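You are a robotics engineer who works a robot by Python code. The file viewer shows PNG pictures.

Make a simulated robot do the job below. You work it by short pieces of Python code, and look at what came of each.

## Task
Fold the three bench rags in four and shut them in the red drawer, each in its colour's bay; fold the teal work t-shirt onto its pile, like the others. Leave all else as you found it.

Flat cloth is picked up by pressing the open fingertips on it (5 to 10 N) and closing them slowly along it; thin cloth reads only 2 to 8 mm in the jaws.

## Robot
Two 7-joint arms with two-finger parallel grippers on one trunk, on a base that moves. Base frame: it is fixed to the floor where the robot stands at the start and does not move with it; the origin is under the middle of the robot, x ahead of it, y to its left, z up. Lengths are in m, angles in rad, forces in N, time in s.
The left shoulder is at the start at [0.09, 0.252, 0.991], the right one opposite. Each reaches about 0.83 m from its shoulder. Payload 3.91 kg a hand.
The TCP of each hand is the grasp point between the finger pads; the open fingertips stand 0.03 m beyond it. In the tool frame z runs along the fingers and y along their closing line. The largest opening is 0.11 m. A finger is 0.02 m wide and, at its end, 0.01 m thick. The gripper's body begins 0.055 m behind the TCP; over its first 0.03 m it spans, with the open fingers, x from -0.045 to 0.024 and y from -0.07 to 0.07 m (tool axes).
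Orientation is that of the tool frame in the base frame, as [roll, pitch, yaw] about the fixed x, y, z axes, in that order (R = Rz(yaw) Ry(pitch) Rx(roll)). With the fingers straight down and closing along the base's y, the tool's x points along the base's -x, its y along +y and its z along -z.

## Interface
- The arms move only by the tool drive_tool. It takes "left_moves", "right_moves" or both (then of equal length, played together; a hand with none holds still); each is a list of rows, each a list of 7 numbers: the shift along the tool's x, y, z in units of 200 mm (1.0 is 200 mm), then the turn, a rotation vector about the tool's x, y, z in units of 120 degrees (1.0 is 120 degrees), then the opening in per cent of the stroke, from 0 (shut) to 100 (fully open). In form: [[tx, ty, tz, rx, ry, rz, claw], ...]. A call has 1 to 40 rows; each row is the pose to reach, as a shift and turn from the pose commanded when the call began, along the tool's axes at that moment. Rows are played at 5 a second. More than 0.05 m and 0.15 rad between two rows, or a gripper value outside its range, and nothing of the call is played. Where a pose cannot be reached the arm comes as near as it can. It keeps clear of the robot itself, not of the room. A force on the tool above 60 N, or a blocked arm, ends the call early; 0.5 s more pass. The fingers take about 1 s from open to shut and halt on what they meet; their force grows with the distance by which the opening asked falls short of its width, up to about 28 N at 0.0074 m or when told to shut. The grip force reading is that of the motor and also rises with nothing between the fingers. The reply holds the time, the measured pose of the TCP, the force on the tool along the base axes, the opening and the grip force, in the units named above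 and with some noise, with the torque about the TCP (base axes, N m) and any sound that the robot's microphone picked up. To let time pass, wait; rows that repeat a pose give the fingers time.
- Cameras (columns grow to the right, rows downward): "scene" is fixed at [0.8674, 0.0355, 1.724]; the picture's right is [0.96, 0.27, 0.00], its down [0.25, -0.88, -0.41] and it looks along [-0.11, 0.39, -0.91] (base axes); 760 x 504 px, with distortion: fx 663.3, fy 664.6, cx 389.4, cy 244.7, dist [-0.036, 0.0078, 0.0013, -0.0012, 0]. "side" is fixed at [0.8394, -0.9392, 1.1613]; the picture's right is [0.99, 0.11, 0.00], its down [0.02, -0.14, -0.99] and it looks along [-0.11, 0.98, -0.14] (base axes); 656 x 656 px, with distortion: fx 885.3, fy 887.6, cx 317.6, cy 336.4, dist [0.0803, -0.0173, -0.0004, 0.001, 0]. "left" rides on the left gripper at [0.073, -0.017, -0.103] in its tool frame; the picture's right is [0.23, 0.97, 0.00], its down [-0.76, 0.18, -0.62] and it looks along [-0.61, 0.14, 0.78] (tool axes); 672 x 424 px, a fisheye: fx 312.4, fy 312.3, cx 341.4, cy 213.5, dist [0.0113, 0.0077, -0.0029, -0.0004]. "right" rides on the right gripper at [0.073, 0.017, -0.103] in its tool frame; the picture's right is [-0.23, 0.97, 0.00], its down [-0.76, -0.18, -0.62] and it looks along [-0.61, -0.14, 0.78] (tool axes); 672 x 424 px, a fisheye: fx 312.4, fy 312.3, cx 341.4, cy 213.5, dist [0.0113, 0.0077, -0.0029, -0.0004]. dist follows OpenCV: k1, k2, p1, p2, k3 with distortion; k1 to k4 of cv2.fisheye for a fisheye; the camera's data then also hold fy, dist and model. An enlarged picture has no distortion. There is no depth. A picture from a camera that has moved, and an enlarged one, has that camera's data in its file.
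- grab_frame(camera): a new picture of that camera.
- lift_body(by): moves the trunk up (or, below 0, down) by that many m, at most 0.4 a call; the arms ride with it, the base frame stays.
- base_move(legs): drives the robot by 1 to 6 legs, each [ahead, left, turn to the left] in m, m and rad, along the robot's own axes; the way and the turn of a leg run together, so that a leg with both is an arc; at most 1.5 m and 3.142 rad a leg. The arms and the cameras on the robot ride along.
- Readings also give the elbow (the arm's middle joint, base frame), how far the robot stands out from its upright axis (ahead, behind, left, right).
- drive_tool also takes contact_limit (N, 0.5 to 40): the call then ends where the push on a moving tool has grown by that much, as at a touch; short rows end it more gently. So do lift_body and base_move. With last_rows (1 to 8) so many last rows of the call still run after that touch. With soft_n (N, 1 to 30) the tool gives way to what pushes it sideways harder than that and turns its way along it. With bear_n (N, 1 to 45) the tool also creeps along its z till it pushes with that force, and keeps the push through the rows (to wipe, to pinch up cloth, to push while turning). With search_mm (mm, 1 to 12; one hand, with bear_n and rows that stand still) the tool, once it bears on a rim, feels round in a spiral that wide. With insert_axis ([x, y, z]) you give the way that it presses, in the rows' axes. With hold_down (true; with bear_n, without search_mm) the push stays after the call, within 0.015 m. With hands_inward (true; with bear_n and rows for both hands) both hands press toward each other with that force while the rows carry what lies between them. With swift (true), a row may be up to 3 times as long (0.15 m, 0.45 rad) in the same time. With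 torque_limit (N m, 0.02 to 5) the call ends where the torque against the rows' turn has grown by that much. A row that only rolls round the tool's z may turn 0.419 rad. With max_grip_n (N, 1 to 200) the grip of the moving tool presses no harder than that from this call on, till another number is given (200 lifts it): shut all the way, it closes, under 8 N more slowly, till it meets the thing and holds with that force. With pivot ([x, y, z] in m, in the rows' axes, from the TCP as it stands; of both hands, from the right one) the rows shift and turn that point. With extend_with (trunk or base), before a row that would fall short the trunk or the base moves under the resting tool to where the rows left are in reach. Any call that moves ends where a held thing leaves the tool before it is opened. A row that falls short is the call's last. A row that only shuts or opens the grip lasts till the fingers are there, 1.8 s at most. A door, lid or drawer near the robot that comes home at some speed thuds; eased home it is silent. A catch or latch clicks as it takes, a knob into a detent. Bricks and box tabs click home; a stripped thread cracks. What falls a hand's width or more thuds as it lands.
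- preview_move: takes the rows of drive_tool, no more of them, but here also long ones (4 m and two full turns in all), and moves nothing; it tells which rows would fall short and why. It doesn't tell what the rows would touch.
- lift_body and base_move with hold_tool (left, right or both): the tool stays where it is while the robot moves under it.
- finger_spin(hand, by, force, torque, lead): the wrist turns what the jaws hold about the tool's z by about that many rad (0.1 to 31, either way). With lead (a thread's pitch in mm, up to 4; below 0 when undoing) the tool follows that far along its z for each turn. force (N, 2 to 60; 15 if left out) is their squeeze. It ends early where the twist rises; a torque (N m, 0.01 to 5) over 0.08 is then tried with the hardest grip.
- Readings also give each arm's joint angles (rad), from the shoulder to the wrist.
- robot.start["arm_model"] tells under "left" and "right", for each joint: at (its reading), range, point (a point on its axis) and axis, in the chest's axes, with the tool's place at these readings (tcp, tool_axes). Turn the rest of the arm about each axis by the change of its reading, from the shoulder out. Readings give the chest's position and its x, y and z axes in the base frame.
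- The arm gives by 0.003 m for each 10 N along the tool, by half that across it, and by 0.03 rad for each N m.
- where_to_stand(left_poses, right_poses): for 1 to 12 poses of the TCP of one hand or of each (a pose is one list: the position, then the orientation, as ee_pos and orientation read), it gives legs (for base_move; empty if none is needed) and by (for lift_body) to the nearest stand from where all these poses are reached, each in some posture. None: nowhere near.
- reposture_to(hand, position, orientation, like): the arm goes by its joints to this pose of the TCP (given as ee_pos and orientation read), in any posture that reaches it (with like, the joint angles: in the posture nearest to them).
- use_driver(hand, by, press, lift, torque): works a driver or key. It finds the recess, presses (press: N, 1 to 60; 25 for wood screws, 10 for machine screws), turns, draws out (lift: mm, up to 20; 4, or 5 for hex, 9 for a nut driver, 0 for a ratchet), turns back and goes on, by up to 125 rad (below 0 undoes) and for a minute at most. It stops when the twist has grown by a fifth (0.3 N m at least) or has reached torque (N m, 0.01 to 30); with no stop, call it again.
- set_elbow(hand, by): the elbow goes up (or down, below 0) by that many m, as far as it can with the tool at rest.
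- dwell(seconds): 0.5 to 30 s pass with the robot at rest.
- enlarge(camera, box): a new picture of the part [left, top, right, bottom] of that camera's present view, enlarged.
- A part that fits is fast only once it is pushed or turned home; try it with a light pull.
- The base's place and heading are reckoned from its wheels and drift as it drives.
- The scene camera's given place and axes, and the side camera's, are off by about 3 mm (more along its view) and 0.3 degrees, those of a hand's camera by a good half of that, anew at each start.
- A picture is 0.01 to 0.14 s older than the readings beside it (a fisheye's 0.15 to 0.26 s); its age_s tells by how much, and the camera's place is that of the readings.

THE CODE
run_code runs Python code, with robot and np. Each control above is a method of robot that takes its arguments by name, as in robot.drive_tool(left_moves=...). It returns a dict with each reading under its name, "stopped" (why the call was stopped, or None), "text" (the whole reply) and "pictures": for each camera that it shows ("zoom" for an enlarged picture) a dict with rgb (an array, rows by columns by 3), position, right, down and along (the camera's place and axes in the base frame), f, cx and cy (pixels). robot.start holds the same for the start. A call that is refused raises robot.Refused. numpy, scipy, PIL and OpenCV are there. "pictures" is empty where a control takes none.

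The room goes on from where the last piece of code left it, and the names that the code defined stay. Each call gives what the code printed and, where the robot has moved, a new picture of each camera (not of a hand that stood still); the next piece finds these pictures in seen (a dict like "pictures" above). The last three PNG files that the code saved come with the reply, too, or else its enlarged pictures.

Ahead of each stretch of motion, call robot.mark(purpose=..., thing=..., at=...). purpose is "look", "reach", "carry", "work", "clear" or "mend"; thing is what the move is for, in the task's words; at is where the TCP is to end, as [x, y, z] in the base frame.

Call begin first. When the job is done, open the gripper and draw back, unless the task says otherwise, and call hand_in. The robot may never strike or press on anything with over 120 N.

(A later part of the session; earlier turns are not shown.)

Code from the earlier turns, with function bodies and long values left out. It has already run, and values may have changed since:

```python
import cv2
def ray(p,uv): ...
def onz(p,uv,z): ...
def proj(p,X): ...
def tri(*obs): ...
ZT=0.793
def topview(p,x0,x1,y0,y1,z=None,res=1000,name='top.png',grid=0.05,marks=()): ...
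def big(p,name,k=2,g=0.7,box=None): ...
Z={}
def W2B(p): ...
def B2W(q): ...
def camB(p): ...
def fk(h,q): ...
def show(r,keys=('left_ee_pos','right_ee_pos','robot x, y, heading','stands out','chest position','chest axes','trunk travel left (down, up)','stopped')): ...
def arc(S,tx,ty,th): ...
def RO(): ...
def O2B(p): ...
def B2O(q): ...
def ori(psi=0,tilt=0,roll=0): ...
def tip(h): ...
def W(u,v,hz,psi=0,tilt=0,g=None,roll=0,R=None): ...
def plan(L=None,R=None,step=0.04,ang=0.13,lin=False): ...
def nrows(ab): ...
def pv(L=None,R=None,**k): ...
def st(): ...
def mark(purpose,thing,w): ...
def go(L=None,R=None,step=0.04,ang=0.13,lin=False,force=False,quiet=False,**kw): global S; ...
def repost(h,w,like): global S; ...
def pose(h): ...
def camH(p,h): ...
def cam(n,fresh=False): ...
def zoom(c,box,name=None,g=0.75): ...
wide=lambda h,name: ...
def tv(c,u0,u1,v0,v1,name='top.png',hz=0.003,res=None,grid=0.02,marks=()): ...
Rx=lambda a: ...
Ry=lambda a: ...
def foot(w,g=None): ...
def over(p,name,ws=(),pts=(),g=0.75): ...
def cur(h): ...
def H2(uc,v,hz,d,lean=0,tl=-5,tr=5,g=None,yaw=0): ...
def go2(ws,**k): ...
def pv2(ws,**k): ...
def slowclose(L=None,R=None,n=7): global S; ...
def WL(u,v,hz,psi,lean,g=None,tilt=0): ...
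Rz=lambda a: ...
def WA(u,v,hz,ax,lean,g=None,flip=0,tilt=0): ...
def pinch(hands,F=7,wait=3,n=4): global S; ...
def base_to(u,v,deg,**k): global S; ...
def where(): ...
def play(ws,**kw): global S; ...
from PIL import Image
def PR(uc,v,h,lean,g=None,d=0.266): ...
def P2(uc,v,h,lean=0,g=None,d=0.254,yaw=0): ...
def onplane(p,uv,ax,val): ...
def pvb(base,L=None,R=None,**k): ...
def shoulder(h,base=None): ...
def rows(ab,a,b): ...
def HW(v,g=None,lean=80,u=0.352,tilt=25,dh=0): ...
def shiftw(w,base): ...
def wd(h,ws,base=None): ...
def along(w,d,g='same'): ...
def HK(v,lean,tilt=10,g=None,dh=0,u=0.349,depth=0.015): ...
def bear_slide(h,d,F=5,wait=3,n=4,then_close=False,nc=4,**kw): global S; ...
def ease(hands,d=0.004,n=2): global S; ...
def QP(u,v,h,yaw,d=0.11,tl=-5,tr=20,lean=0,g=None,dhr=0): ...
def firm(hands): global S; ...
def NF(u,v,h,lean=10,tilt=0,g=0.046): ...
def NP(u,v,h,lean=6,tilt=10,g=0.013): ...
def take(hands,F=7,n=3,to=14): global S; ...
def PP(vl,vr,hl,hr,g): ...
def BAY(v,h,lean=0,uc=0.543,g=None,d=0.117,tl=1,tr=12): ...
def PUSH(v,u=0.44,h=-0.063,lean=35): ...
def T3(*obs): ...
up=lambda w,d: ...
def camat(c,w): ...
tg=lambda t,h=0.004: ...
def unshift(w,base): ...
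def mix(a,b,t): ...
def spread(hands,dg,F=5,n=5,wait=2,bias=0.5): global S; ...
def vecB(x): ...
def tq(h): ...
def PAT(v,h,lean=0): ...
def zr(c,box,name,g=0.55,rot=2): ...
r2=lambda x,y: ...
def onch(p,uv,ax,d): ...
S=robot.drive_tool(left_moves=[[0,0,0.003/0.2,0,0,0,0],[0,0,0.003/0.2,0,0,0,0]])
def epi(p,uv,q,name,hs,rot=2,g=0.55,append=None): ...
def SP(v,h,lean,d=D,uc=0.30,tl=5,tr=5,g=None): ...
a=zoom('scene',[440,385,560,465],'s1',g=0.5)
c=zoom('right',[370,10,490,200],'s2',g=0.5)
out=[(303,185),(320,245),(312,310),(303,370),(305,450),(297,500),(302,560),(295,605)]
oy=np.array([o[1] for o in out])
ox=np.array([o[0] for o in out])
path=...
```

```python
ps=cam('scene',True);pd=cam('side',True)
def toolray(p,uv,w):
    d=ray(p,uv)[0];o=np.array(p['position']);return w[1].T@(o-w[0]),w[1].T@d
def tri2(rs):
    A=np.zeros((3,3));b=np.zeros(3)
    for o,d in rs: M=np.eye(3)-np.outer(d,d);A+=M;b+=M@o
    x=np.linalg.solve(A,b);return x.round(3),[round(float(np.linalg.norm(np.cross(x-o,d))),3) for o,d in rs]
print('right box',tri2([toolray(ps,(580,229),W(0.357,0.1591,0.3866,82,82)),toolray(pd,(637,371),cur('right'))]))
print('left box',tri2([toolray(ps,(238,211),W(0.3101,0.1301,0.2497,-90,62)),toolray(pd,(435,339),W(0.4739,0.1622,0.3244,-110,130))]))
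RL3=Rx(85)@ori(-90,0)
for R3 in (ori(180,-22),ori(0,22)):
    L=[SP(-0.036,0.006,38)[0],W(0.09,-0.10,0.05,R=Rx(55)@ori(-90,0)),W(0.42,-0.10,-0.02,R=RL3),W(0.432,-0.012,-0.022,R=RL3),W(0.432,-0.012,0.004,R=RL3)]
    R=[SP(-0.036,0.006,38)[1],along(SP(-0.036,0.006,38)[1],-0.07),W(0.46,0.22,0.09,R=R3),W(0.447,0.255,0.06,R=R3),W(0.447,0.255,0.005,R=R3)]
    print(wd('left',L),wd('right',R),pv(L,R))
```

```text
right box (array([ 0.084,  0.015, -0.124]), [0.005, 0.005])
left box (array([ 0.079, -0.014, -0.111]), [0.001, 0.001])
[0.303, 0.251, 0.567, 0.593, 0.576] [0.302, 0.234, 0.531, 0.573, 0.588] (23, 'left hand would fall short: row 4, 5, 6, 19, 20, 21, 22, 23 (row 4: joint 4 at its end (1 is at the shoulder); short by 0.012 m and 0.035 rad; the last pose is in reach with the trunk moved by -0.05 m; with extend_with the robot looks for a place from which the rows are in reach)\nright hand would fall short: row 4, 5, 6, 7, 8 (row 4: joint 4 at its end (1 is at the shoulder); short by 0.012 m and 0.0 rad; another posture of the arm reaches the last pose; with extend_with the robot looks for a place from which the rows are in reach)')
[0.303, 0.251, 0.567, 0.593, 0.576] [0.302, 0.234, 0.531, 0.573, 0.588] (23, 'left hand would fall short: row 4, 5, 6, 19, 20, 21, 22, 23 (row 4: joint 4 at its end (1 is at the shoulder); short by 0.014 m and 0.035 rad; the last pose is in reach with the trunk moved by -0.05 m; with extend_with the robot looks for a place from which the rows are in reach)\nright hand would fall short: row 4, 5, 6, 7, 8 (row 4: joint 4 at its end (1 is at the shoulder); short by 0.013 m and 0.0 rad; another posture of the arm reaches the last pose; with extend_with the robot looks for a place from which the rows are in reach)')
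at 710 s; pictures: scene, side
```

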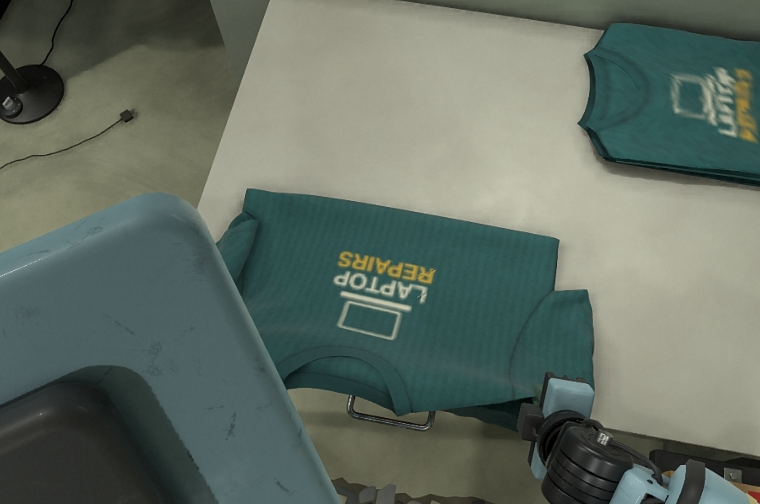

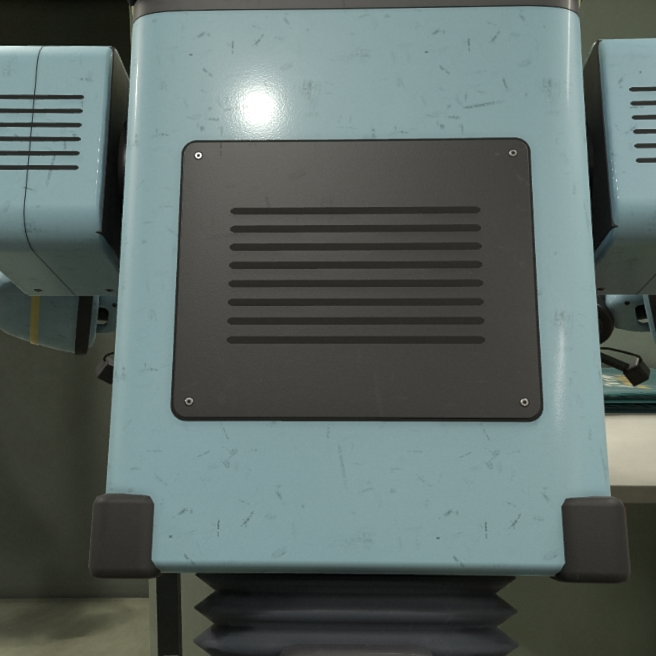

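```python
RL3=Rx(88)@ori(-90,0);R3=ori(180,-25)
rel=SP(-0.036,0.006,33)
for Bs in [(0.46,-0.42,0),(0.46,-0.45,0),(0.46,-0.45,8),(0.50,-0.44,8),(0.50,-0.42,0),(0.42,-0.46,0),(0.52,-0.40,0)]:
    L=[rel[0],SP(-0.072,0.0,33)[0]]+[shiftw(w,Bs) for w in [W(0.36,-0.09,-0.02,R=Rx(65)@ori(-90,0)),W(0.432,-0.07,-0.022,R=RL3),W(0.432,-0.012,-0.022,R=RL3),W(0.432,-0.012,0.004,R=RL3)]]
    R=[rel[1],SP(-0.072,0.01,28)[1],SP(-0.05,0.08,5)[1]]+[shiftw(w,Bs) for w in [W(0.46,0.24,0.08,R=R3),W(0.447,0.255,0.04,R=R3),W(0.447,0.255,0.005,R=R3)]]
    print(Bs,wd('left',L),wd('right',R),pv(L,R))
```

```text
(0.46, -0.42, 0) [0.306, 0.285, 0.365, 0.474, 0.486, 0.465] [0.306, 0.282, 0.327, 0.583, 0.611, 0.621] (23, 'every row is in reach')
(0.46, -0.45, 0) [0.306, 0.285, 0.372, 0.479, 0.495, 0.474] [0.306, 0.282, 0.327, 0.61, 0.637, 0.647] (23, "right hand would fall short: row 23 (row 23: the arm would meet the robot's body; short by 0.015 m and 0.0 rad; the last pose is in reach with the trunk moved by -0.15 m; with extend_with the robot looks for a place from which the rows are in reach)")
(0.46, -0.45, 8) [0.306, 0.285, 0.386, 0.491, 0.511, 0.49] [0.306, 0.282, 0.327, 0.576, 0.604, 0.613] (22, 'every row is in reach')
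(0.5, -0.44, 8) [0.306, 0.285, 0.368, 0.47, 0.49, 0.468] [0.306, 0.282, 0.327, 0.585, 0.613, 0.623] (22, 'every row is in reach')
(0.5, -0.42, 0) [0.306, 0.285, 0.35, 0.456, 0.469, 0.446] [0.306, 0.282, 0.327, 0.602, 0.629, 0.639] (23, 'every row is in reach')
(0.42, -0.46, 0) [0.306, 0.285, 0.394, 0.502, 0.518, 0.498] [0.306, 0.282, 0.327, 0.604, 0.631, 0.641] (23, 'every row is in reach')
(0.52, -0.4, 0) [0.306, 0.285, 0.34, 0.445, 0.456, 0.433] [0.306, 0.282, 0.327, 0.595, 0.623, 0.632] (23, 'every row is in reach')
at 710 s; pictures: scene, side
```

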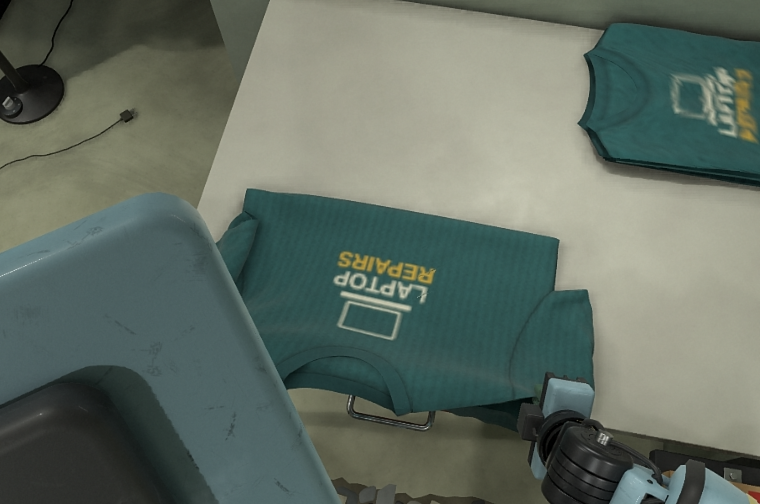

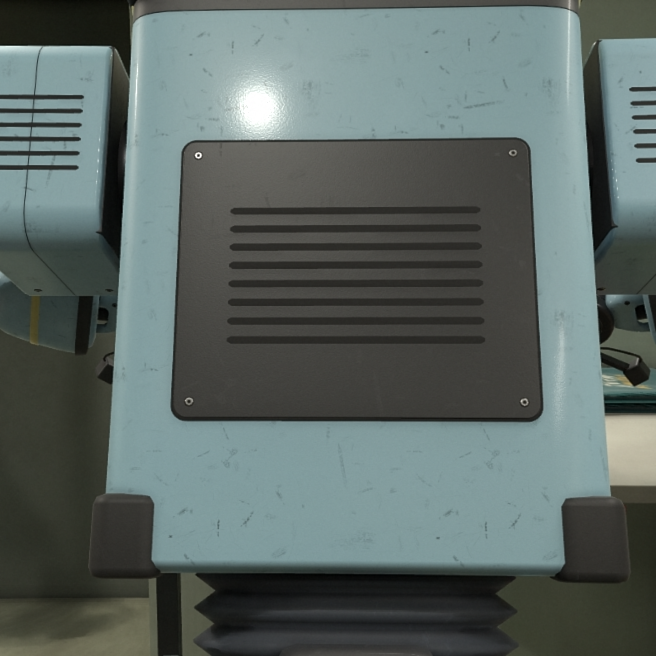

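```python
rel=SP(-0.036,0.006,33,g=0);relo=SP(-0.037,0.005,33,g=0.024);back=SP(-0.075,0.002,30,g=0.028)
mark('work','teal t-shirt',rel[1])
go2([SP(-0.018,0.03,32,g=0),rel],step=0.02,quiet=True)
mark('clear','teal t-shirt',back[1])
go2([relo,back],step=0.02,lin=True)
q=tv('scene',0.0,0.66,-0.12,0.34,'s1.png',hz=0.008,grid=0.02)
```

```text
left tip [ 0.0645 -0.0749  0.0015] z [ 0.08  0.5  -0.86] y [-0.    0.86  0.5 ] w 0.0275 gf 0.0 F [-0.5 -0.  -0.2] elb [-0.26 -0.24  1.07] q [ 1.3   1.07 -1.73  2.43  0.27 -1.26  0.02]
right tip [ 0.5346 -0.0748  0.0021] z [-0.08  0.5  -0.86] y [ 0.   -0.86 -0.5 ] w 0.0284 gf 0.1 F [ 0.2  0.2 -0.1] elb [ 0.82 -0.27  1.1 ] q [ 1.31  1.22 -1.75  2.44  0.26 -1.12 -0.04]
t 713.4 stopped None {"left joints allow a turn about the tool's z of": [3.491, -4.538], "right joints allow a turn about the tool's z of": [4.712, -3.316], 'stops so far': 1}
at 714 s; pictures: scene, right, left, side, s1.png
```

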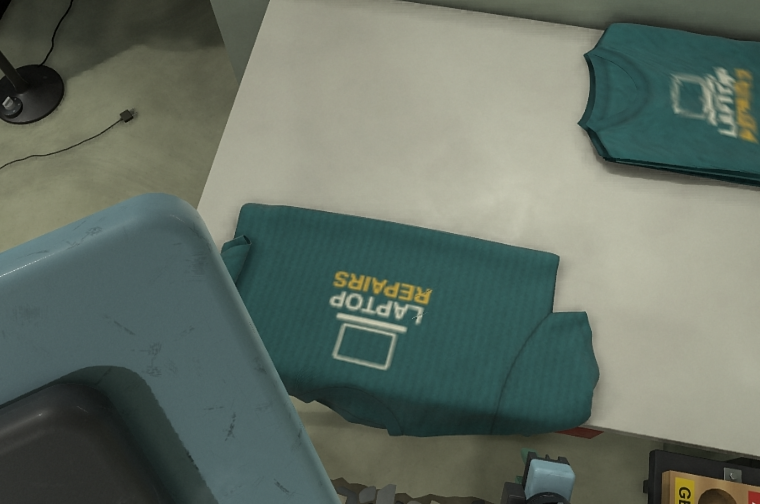

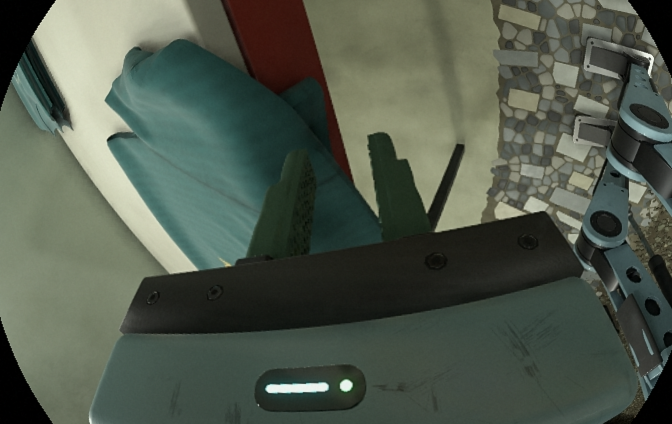

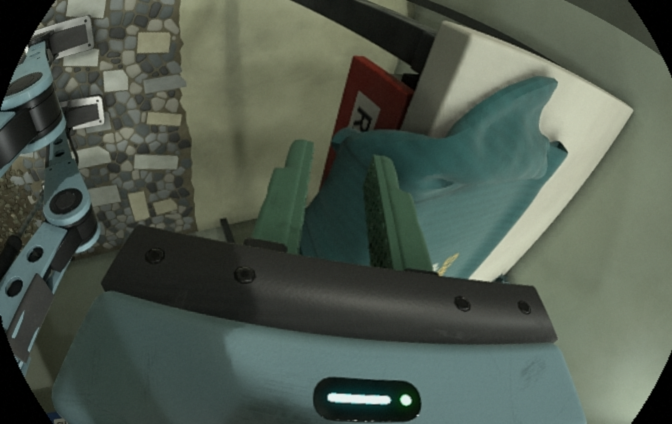

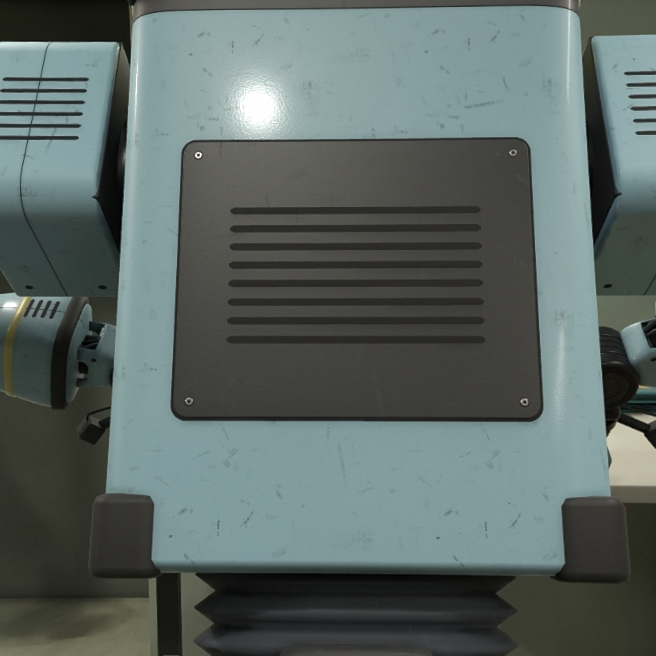

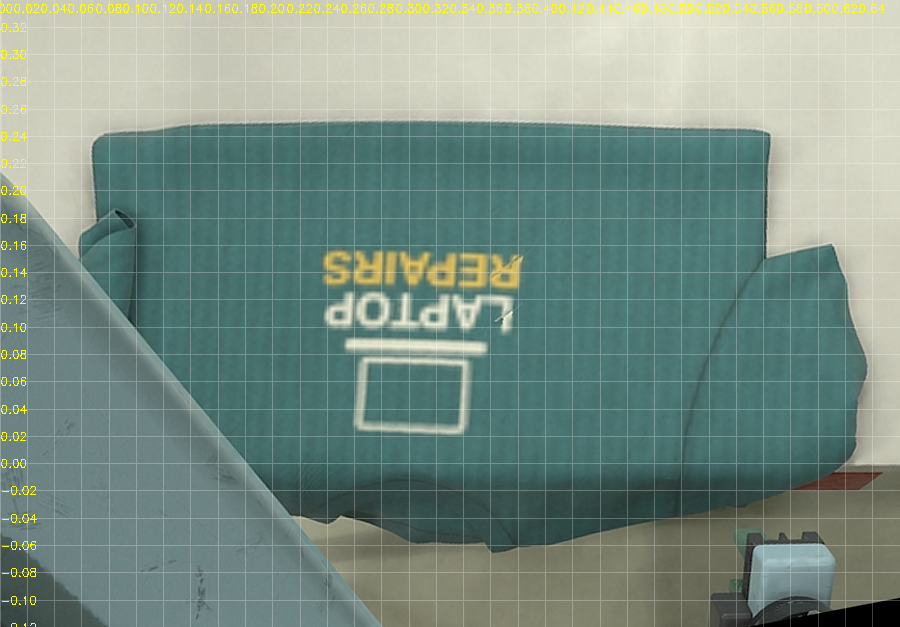

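```python
for Bs in [(0.32,-0.43,0),(0.33,-0.45,0),(0.33,-0.43,-6),(0.35,-0.44,0),(0.37,-0.44,0)]:
  for RL3 in (Rx(88)@ori(-90,0),):
    L=[shiftw(w,Bs) for w in [W(0.25,-0.10,-0.01,R=Rx(55)@ori(-90,0)),W(0.427,-0.075,-0.03,R=RL3),W(0.427,-0.012,-0.03,R=RL3),W(0.427,-0.012,0.004,R=RL3),W(0.36,0.03,0.25,R=RL3)]]
    R=[SP(-0.05,0.08,5)[1]]+[shiftw(w,Bs) for w in [W(0.46,0.22,0.08,R=R3),W(0.447,0.235,0.04,R=R3),W(0.447,0.235,0.005,R=R3),W(0.38,0.27,0.25,R=R3)]]
    print(Bs,wd('left',L),wd('right',R),pv(L,R))
```

```text
(0.32, -0.43, 0) [0.348, 0.558, 0.571, 0.546, 0.375] [0.328, 0.529, 0.556, 0.567, 0.589] (50, 'every row is in reach')
(0.33, -0.45, 0) [0.349, 0.555, 0.57, 0.546, 0.378] [0.328, 0.551, 0.577, 0.588, 0.611] (51, 'every row is in reach')
(0.33, -0.43, -6) [0.332, 0.544, 0.554, 0.529, 0.349] [0.328, 0.557, 0.584, 0.594, 0.618] (53, 'every row is in reach')
(0.35, -0.44, 0) [0.336, 0.541, 0.555, 0.53, 0.357] [0.328, 0.546, 0.573, 0.583, 0.609] (51, 'every row is in reach')
(0.37, -0.44, 0) [0.327, 0.529, 0.543, 0.518, 0.343] [0.328, 0.551, 0.578, 0.589, 0.616] (51, 'every row is in reach')
at 714 s; pictures: scene, side
```

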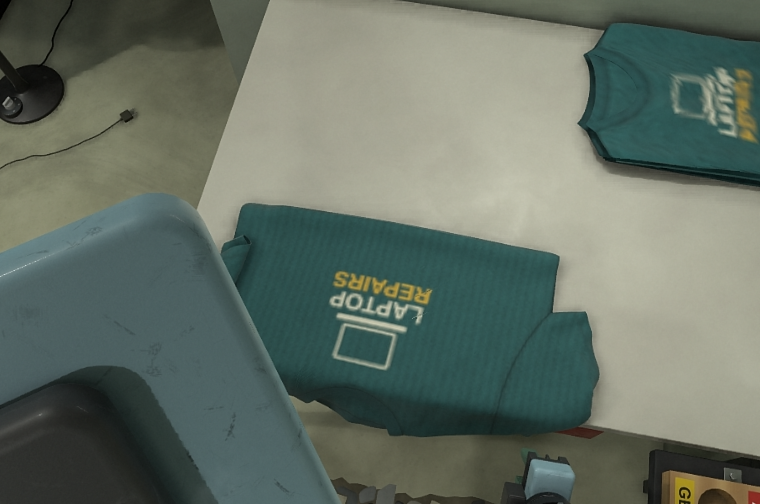

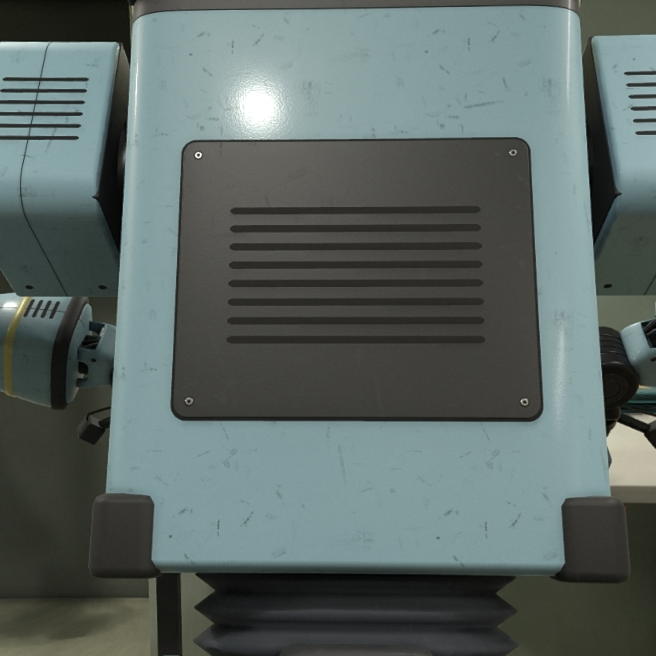

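```python
for yw in (0,-5,-10):
    RL3=Rz(yw)@Rx(88)@ori(-90,0)
    L=[W(0.25,-0.10,-0.01,R=Rx(55)@ori(-90,0)),W(0.427,-0.075,-0.03,R=RL3),W(0.427,-0.012,-0.03,R=RL3),W(0.427,-0.012,0.004,R=RL3),W(0.36,0.03,0.25,R=RL3)]
    R=[SP(-0.05,0.08,5)[1]]+[W(0.46,0.22,0.08,R=R3),W(0.447,0.235,0.04,R=R3),W(0.447,0.235,0.005,R=R3),W(0.38,0.27,0.25,R=R3)]
    print(yw,wd('left',L),wd('right',R),pv(L,R))
```

```text
0 [0.376, 0.59, 0.603, 0.58, 0.415] [0.328, 0.524, 0.55, 0.561, 0.578] (52, "left hand would fall short: row 22, 23, 24, 25, 26, 27, 28, 29, 30 (row 22: the arm would meet the robot's body; short by 0.004 m and 0.017 rad; another posture of the arm reaches the last pose; with extend_with the robot looks for a place from which the rows are in reach)")
-5 [0.376, 0.577, 0.59, 0.567, 0.4] [0.328, 0.524, 0.55, 0.561, 0.578] (52, "left hand would fall short: row 26, 27 (row 26: the arm would meet the robot's body; short by 0.003 m and 0.035 rad; another posture of the arm reaches the last pose; with extend_with the robot looks for a place from which the rows are in reach)")
-10 [0.376, 0.565, 0.578, 0.554, 0.386] [0.328, 0.524, 0.55, 0.561, 0.578] (52, 'every row is in reach')
at 714 s; pictures: scene, side
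```

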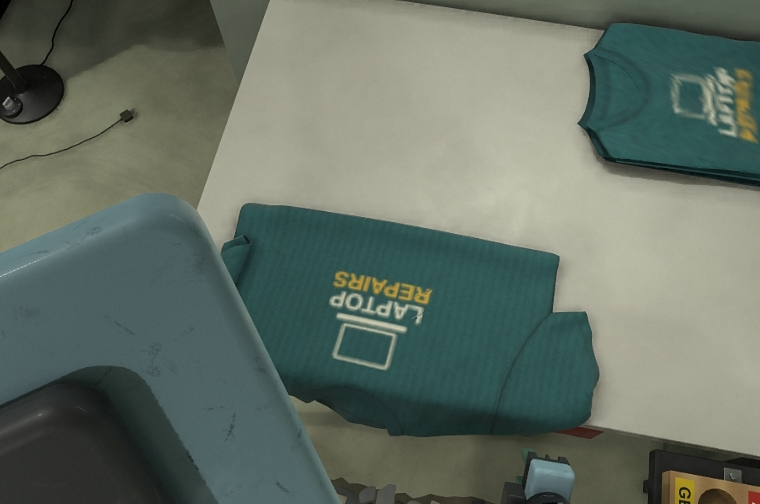

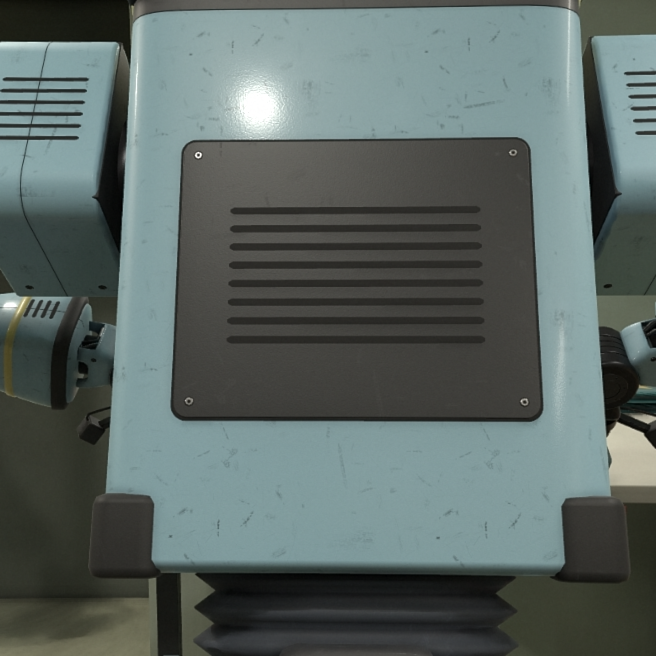

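```python
Bs=(0.325,-0.432,0);RL3=Rx(88)@ori(-90,0);R3=ori(180,-22)
preL=W(0.427,-0.10,-0.03,R=RL3,g=0.10);preR=W(0.445,0.215,0.06,R=R3,g=0.04)
L=[W(0.12,-0.095,-0.005,R=Rx(42)@ori(-90,0),g=0.04),W(0.25,-0.11,-0.02,R=Rx(68)@ori(-90,0),g=0.07),shiftw(preL,Bs)]
R=[SP(-0.05,0.07,10,g=0.035)[1],W(0.47,0.09,0.10,R=Rx(15)@ori(135,0),g=0.04),shiftw(preR,Bs)]
print(pv(L,R))
mark('reach','teal t-shirt',preL)
go(L,R,quiet=True)
print(O2B(S['right_elbow']),O2B(S['left_elbow']))
base_to(*Bs);st()
```

```text
(16, 'every row is in reach')
[ 0.6146 -0.0642  1.1359] [ 0.0708 -0.2875  0.8711]
base [ 0.322 -0.427 -0.349] None None
left tip [ 0.4263 -0.1006 -0.029 ] z [-0.    1.   -0.04] y [-0.    0.04  1.  ] w 0.0995 gf 0.2 F [0.4 0.5 0.4] elb [ 0.12 -0.29  0.87] q [ 0.68 -0.07 -1.78  1.34 -1.18 -1.71  0.23]
right tip [0.4452 0.2145 0.0599] z [-0.    0.38 -0.93] y [ 1. -0. -0.] w 0.0386 gf 0.0 F [ 0.5 -0.5  0.1] elb [ 0.67 -0.07  1.14] q [ 1.79  0.37 -1.73  1.32  1.14 -1.13 -2.06]
t 719.4 stopped None {'stops so far': 1}
at 719 s; pictures: scene, right, left, side
```

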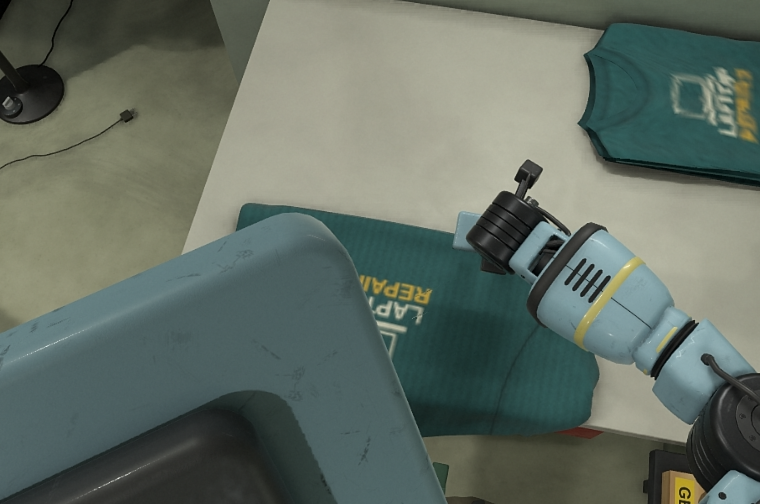

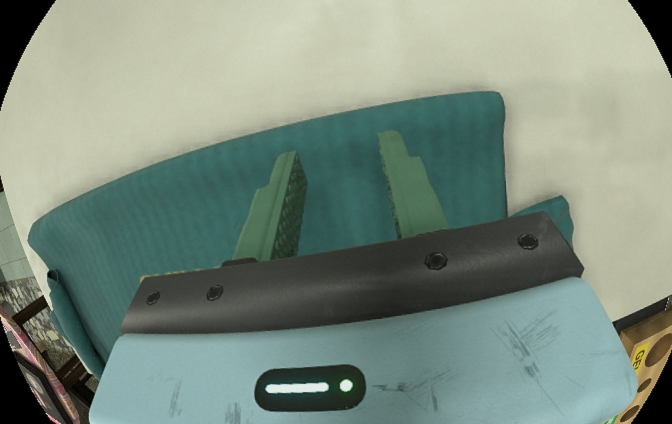

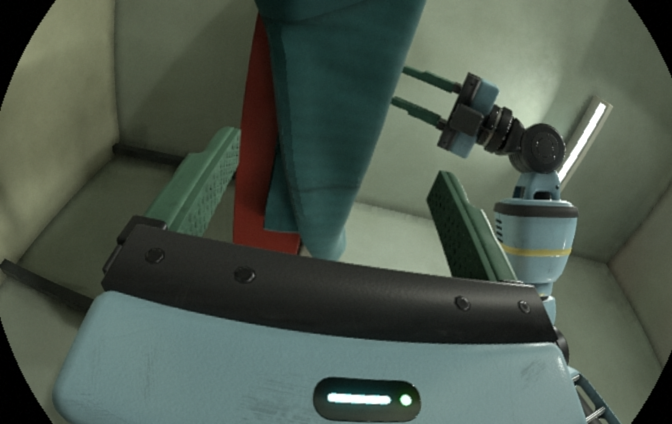

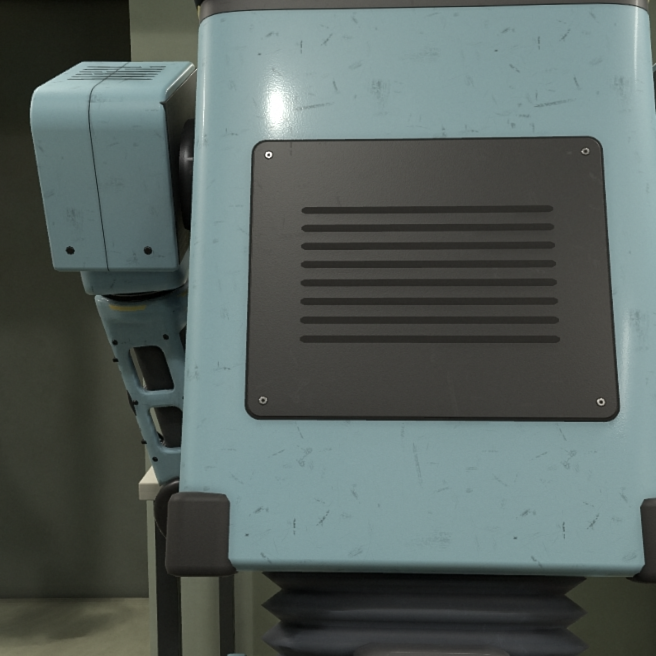

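```python
tL=W(0.427,-0.012,-0.03,R=RL3,g=0.10)
a=zoom('left',[180,0,440,270]);Z['s1']=a
im=np.clip((a['rgb']/255.)**0.5*255*1.05,0,255).astype(np.uint8).copy()
for v,col in [(-0.007,(255,255,0)),(-0.035,(255,0,255))]:
    for h in np.arange(-0.11,0.021,0.01):
        x=proj(a,np.array([0.427,v,ZT+h]))[0].round().astype(int);cv2.circle(im,tuple(int(i) for i in x),2,col,-1)
        if round(h*100)%2==0: cv2.putText(im,'%d'%round(h*100),(int(x[0])-8,int(x[1])-5),0,0.35,col,1)
for P in [(0.395,-0.006,-0.064),(0.395,-0.046,-0.064)]:
    x=proj(a,np.array([P[0],P[1],ZT+P[2]]))[0].round().astype(int);cv2.circle(im,tuple(int(i) for i in x),5,(255,255,255),1);print(x)
Image.fromarray(im).save('s1.png')
q=tv('right',0.36,0.60,0.14,0.32,'s2.png',hz=0.008,grid=0.02)
z=zoom('scene',[400,380,560,500],'s3',g=0.55)
```

```text
[356 208]
[338 233]
at 719 s; pictures: s1.png, s2.png, s3.png
```

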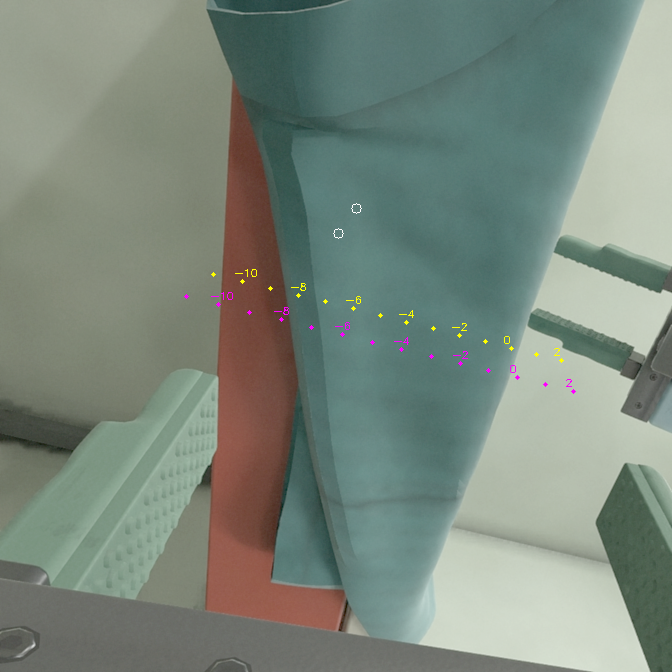

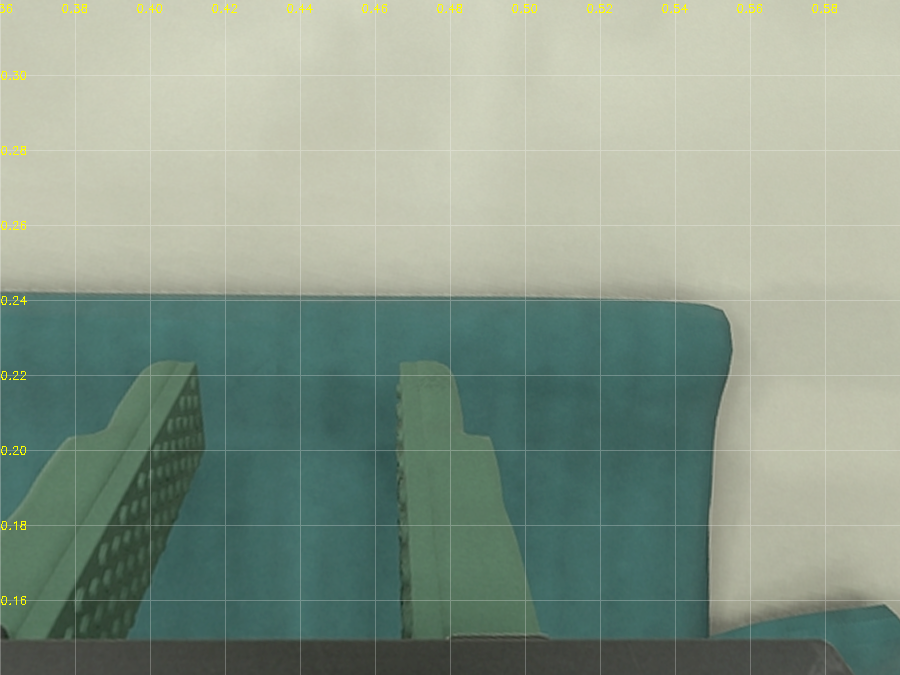

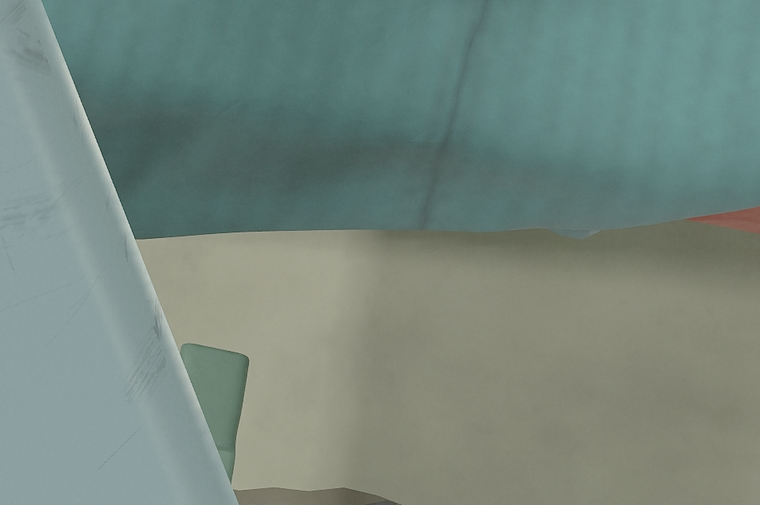

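```python
print(onplane(a,(272,580),1,-0.015),onplane(a,(300,395),1,-0.015),onplane(a,(287,320),1,-0.04))
R3=ori(180,-14)
tR=W(0.441,0.237,0.014,R=R3,g=0.04)
print(wd('right',[tR]))
mark('reach','teal t-shirt',tR)
go(R=[along(tR,-0.02),tR],step=0.02,quiet=True)
take(['right'],F=10)
print(tq('right'))
b=zoom('right',[220,40,460,280],'s2',g=0.55)
```

```text
[ 0.5597 -0.015  -0.0775] [ 0.4613 -0.015  -0.0741] [ 0.4248 -0.04   -0.077 ]
[0.603]
pressed [('right', 0.008, 9.3, 0.0133)] 722.2
left tip [ 0.4264 -0.1006 -0.0285] z [-0.    1.   -0.04] y [-0.    0.04  1.  ] w 0.0995 gf 0.0 F [0.1 0.4 0.1] elb [ 0.12 -0.28  0.87] q [ 0.68 -0.07 -1.78  1.34 -1.18 -1.71  0.23]
right tip [0.4402 0.2393 0.0084] z [ 0.    0.24 -0.97] y [ 1. -0.  0.] w 0.002 gf 28.1 F [ 0.9 -0.7  3.1] elb [ 0.61 -0.06  1.1 ] q [ 1.7   0.18 -1.67  0.88  1.3  -1.12 -2.37]
t 723.3 stopped None {"right joints allow a turn about the tool's z of": [5.585, -0.524], 'stops so far': 1}
(array([-0.104,  0.143, -0.01 ]), array([ 0.9, -0.7,  3.1]))
at 723 s; pictures: scene, right, side, s2.png
```

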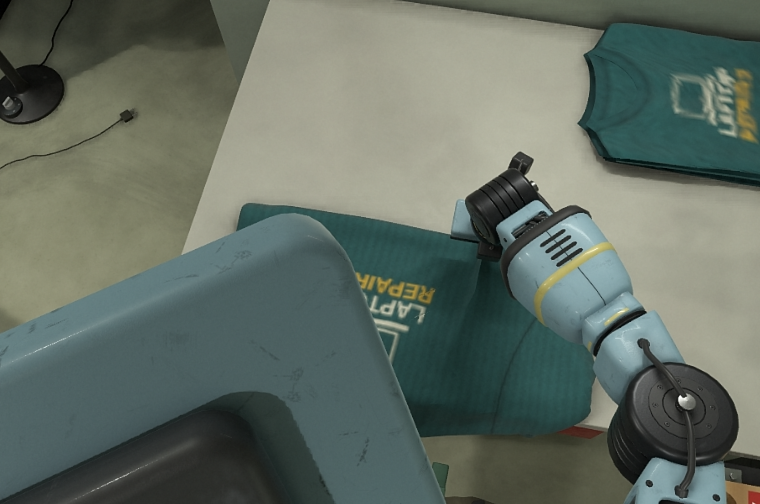

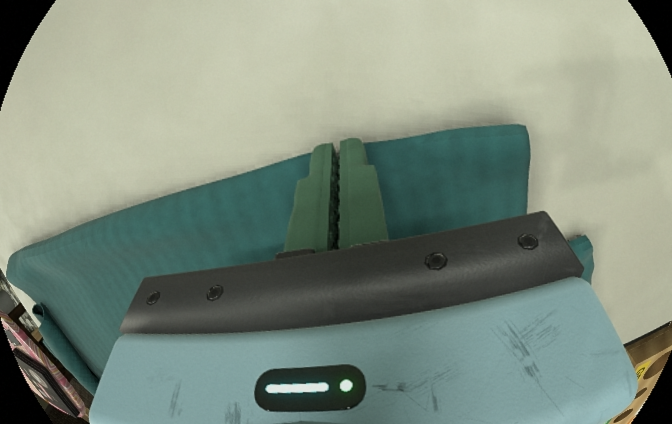

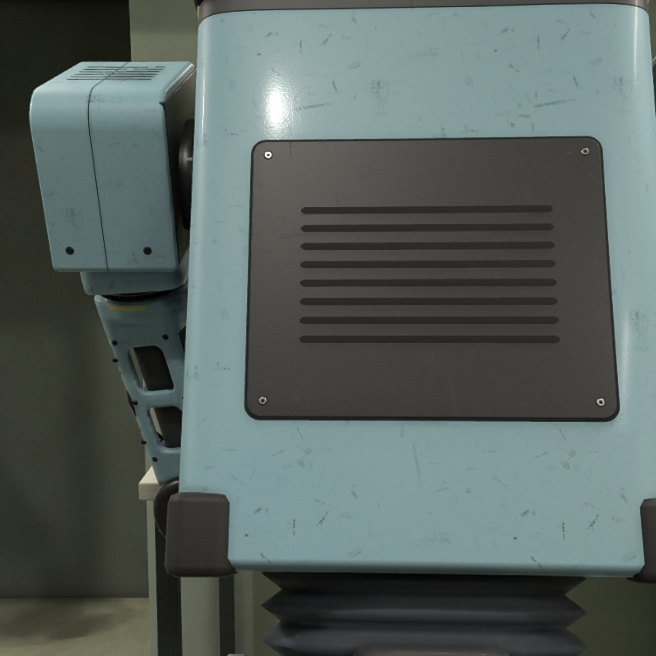

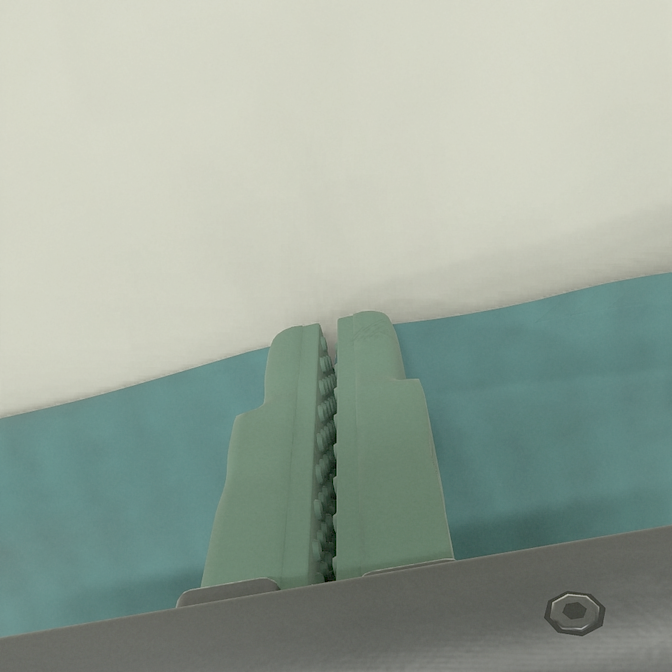

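```python
w=W(0.442,0.280,0.016,R=ori(180,-24))
print(wd('right',[w]))
mark('work','teal t-shirt',w)
go(R=[W(0.441,0.243,0.014,R=ori(180,-15)),w],step=0.012)
b=zoom('right',[220,40,460,280],'s2',g=0.55)
a=zoom('left',[180,0,440,270],'s1',g=0.5)
```

```text
[0.613]
left tip [ 0.4264 -0.1005 -0.0286] z [-0.    1.   -0.04] y [-0.    0.04  1.  ] w 0.0995 gf 0.1 F [0.1 0.5 0.3] elb [ 0.12 -0.28  0.87] q [ 0.68 -0.07 -1.78  1.34 -1.18 -1.71  0.23]
right tip [0.4425 0.2793 0.0134] z [ 0.    0.4  -0.92] y [1. 0. 0.] w 0.002 gf 28.2 F [ 0.3 -1.5  0.4] elb [ 0.6  -0.06  1.1 ] q [ 1.69  0.16 -1.68  0.82  1.18 -0.98 -2.34]
t 724.6 stopped None {"right joints allow a turn about the tool's z of": [5.585, -0.698], 'stops so far': 1}
at 725 s; pictures: scene, right, side, s2.png, s1.png
```

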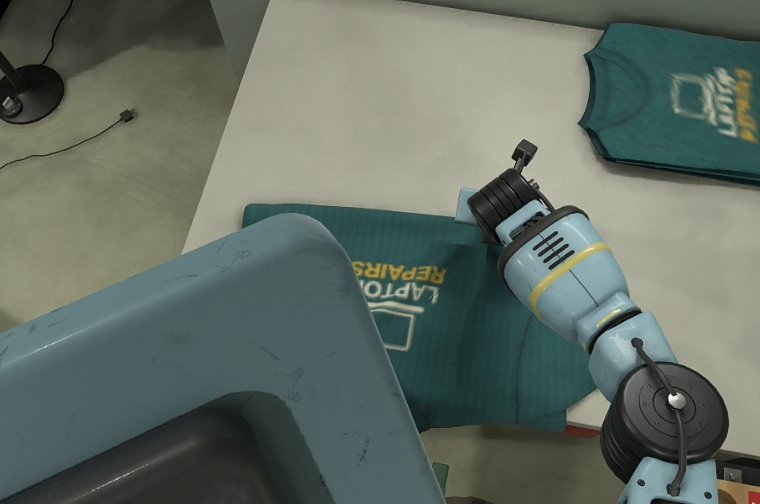

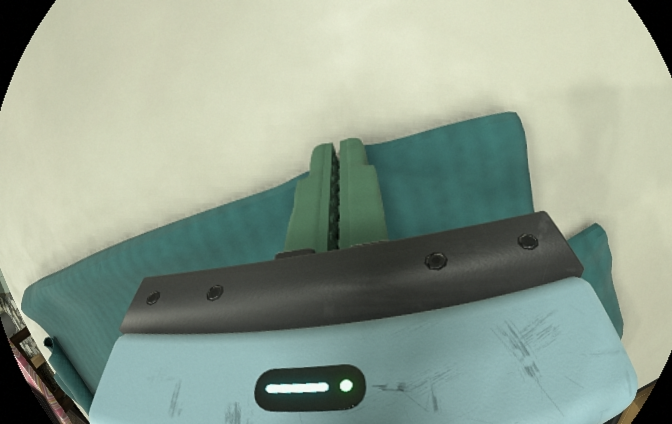

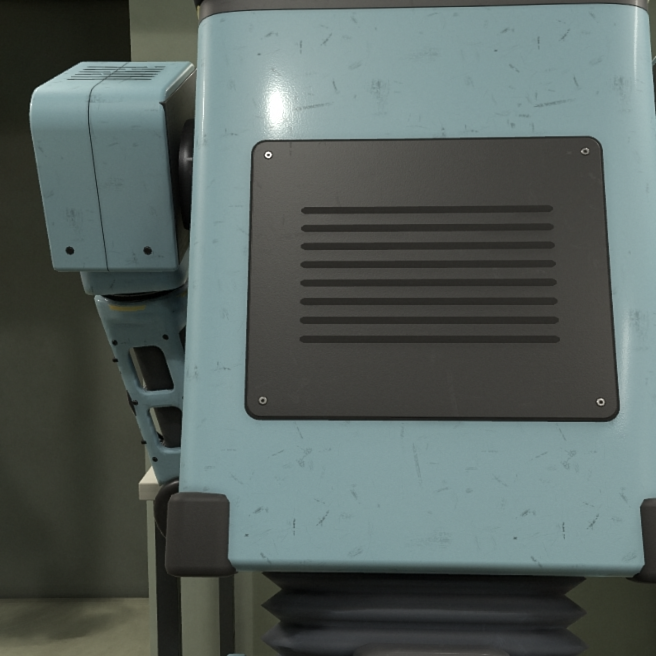

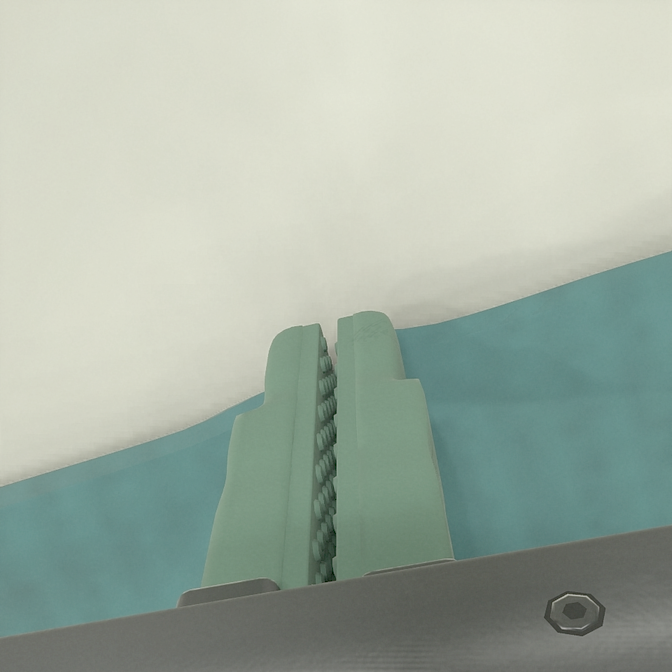

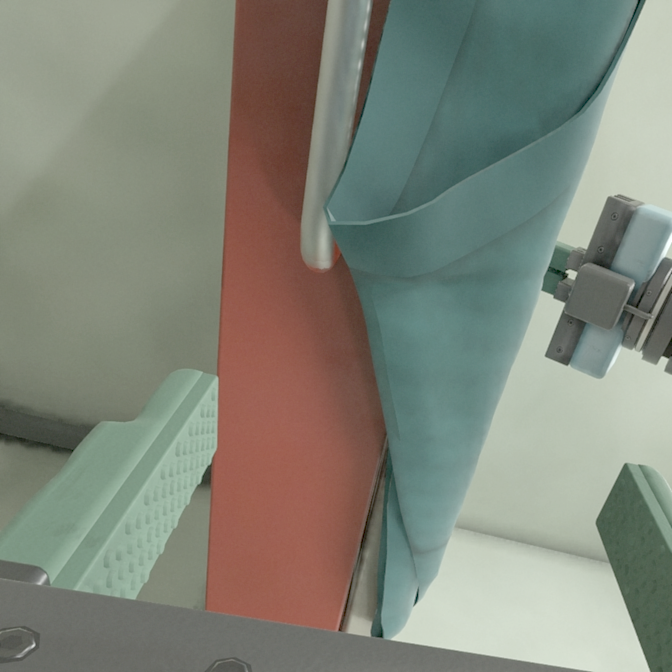

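```python
q=tv('scene',0.36,0.64,-0.10,0.12,'s3.png',hz=-0.005,grid=0.02)
z=zoom('scene',[400,370,600,470],'s2',g=0.5)
im=np.clip((a['rgb']/255.)**0.5*255*1.05,0,255).astype(np.uint8).copy()
for u_,v,col in [(0.455,-0.007,(255,255,0)),(0.455,-0.035,(255,0,255))]:
    for h in np.arange(-0.11,0.021,0.01):
        x=proj(a,np.array([u_,v,ZT+h]))[0].round().astype(int);cv2.circle(im,tuple(int(i) for i in x),2,col,-1)
        if round(h*100)%2==0: cv2.putText(im,'%d'%round(h*100),(int(x[0])-8,int(x[1])-5),0,0.35,col,1)
Image.fromarray(im).save('s1.png')
print('handle corner',onplane(a,(318,262),2,ZT-0.064), 'collar tip',onplane(a,(326,208),1,-0.05),'seam',onplane(a,(412,553),1,-0.028))
```

```text
handle corner [ 0.3955 -0.0773 -0.064 ] collar tip [ 0.3889 -0.05   -0.0674] seam [ 0.5159 -0.028  -0.0169]
at 725 s; pictures: s3.png, s2.png, s1.png
```

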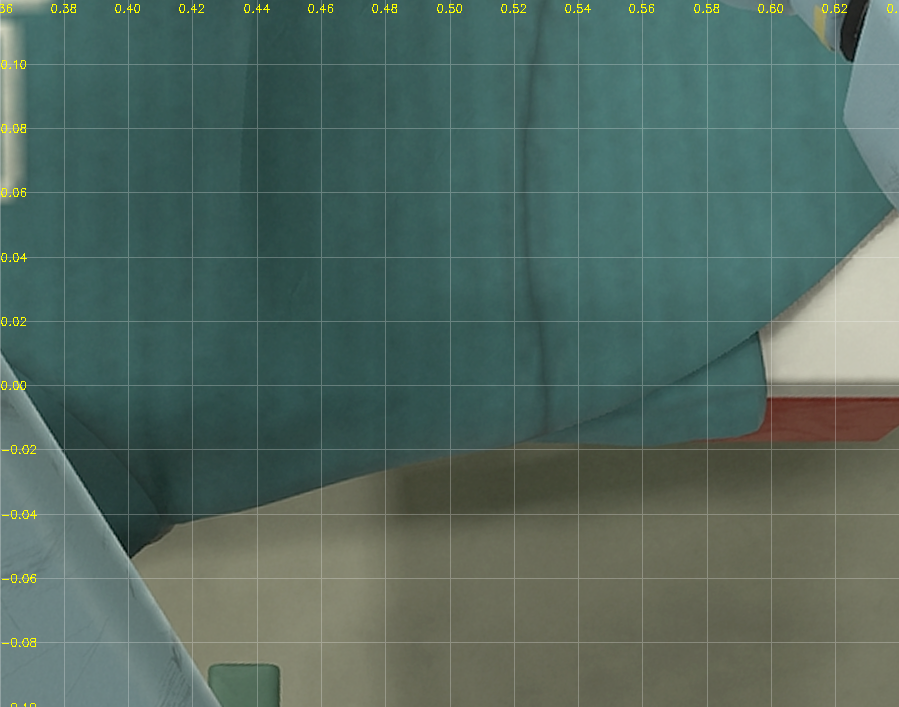

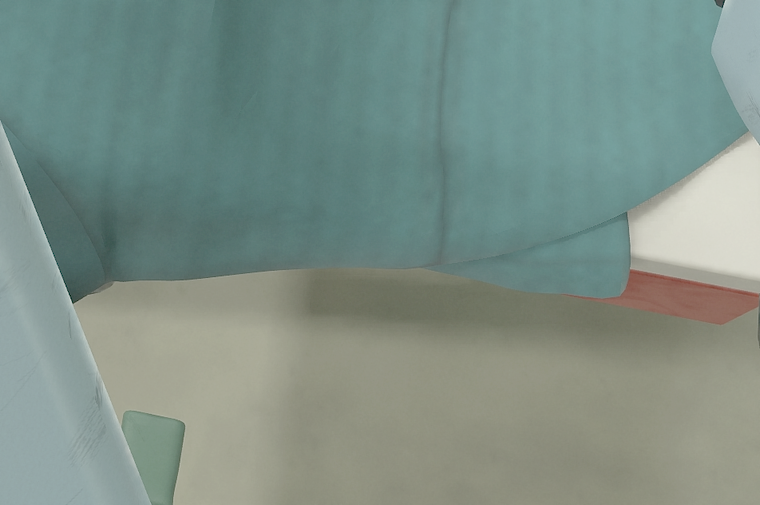

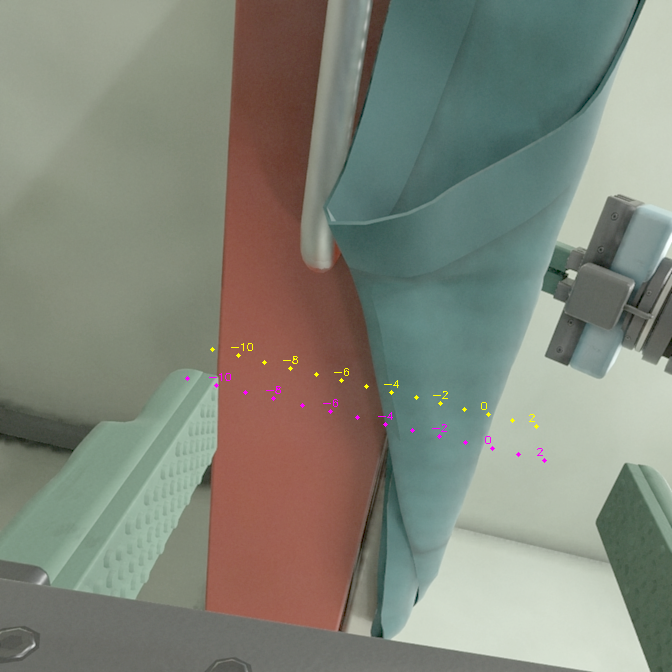

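```python
RL3=Rx(88)@ori(-90,0)
sc=W(0.459,-0.0105,-0.013,R=RL3,g=0.08)
mark('reach','teal t-shirt',sc)
go(L=[W(0.455,-0.055,-0.014,R=RL3,g=0.082),sc],step=0.018)
a=zoom('left',[180,0,480,280],'s1',g=0.5)
```

```text
left tip [ 0.4595 -0.0107 -0.0134] z [ 0.    1.   -0.03] y [-0.    0.03  1.  ] w 0.0809 gf 0.1 F [0.1 0.4 0.1] elb [ 0.15 -0.25  0.89] q [ 0.79 -0.17 -1.65  1.17 -1.1  -1.53  0.24]
right tip [0.4428 0.2791 0.0137] z [ 0.    0.4  -0.92] y [1. 0. 0.] w 0.002 gf 27.6 F [ 0.5 -1.1  0.3] elb [ 0.6  -0.06  1.1 ] q [ 1.69  0.16 -1.68  0.82  1.18 -0.98 -2.33]
t 727.1 stopped None {"left joints allow a turn about the tool's z of": [2.967, -1.047], 'stops so far': 1}
at 727 s; pictures: scene, left, side, s1.png
```

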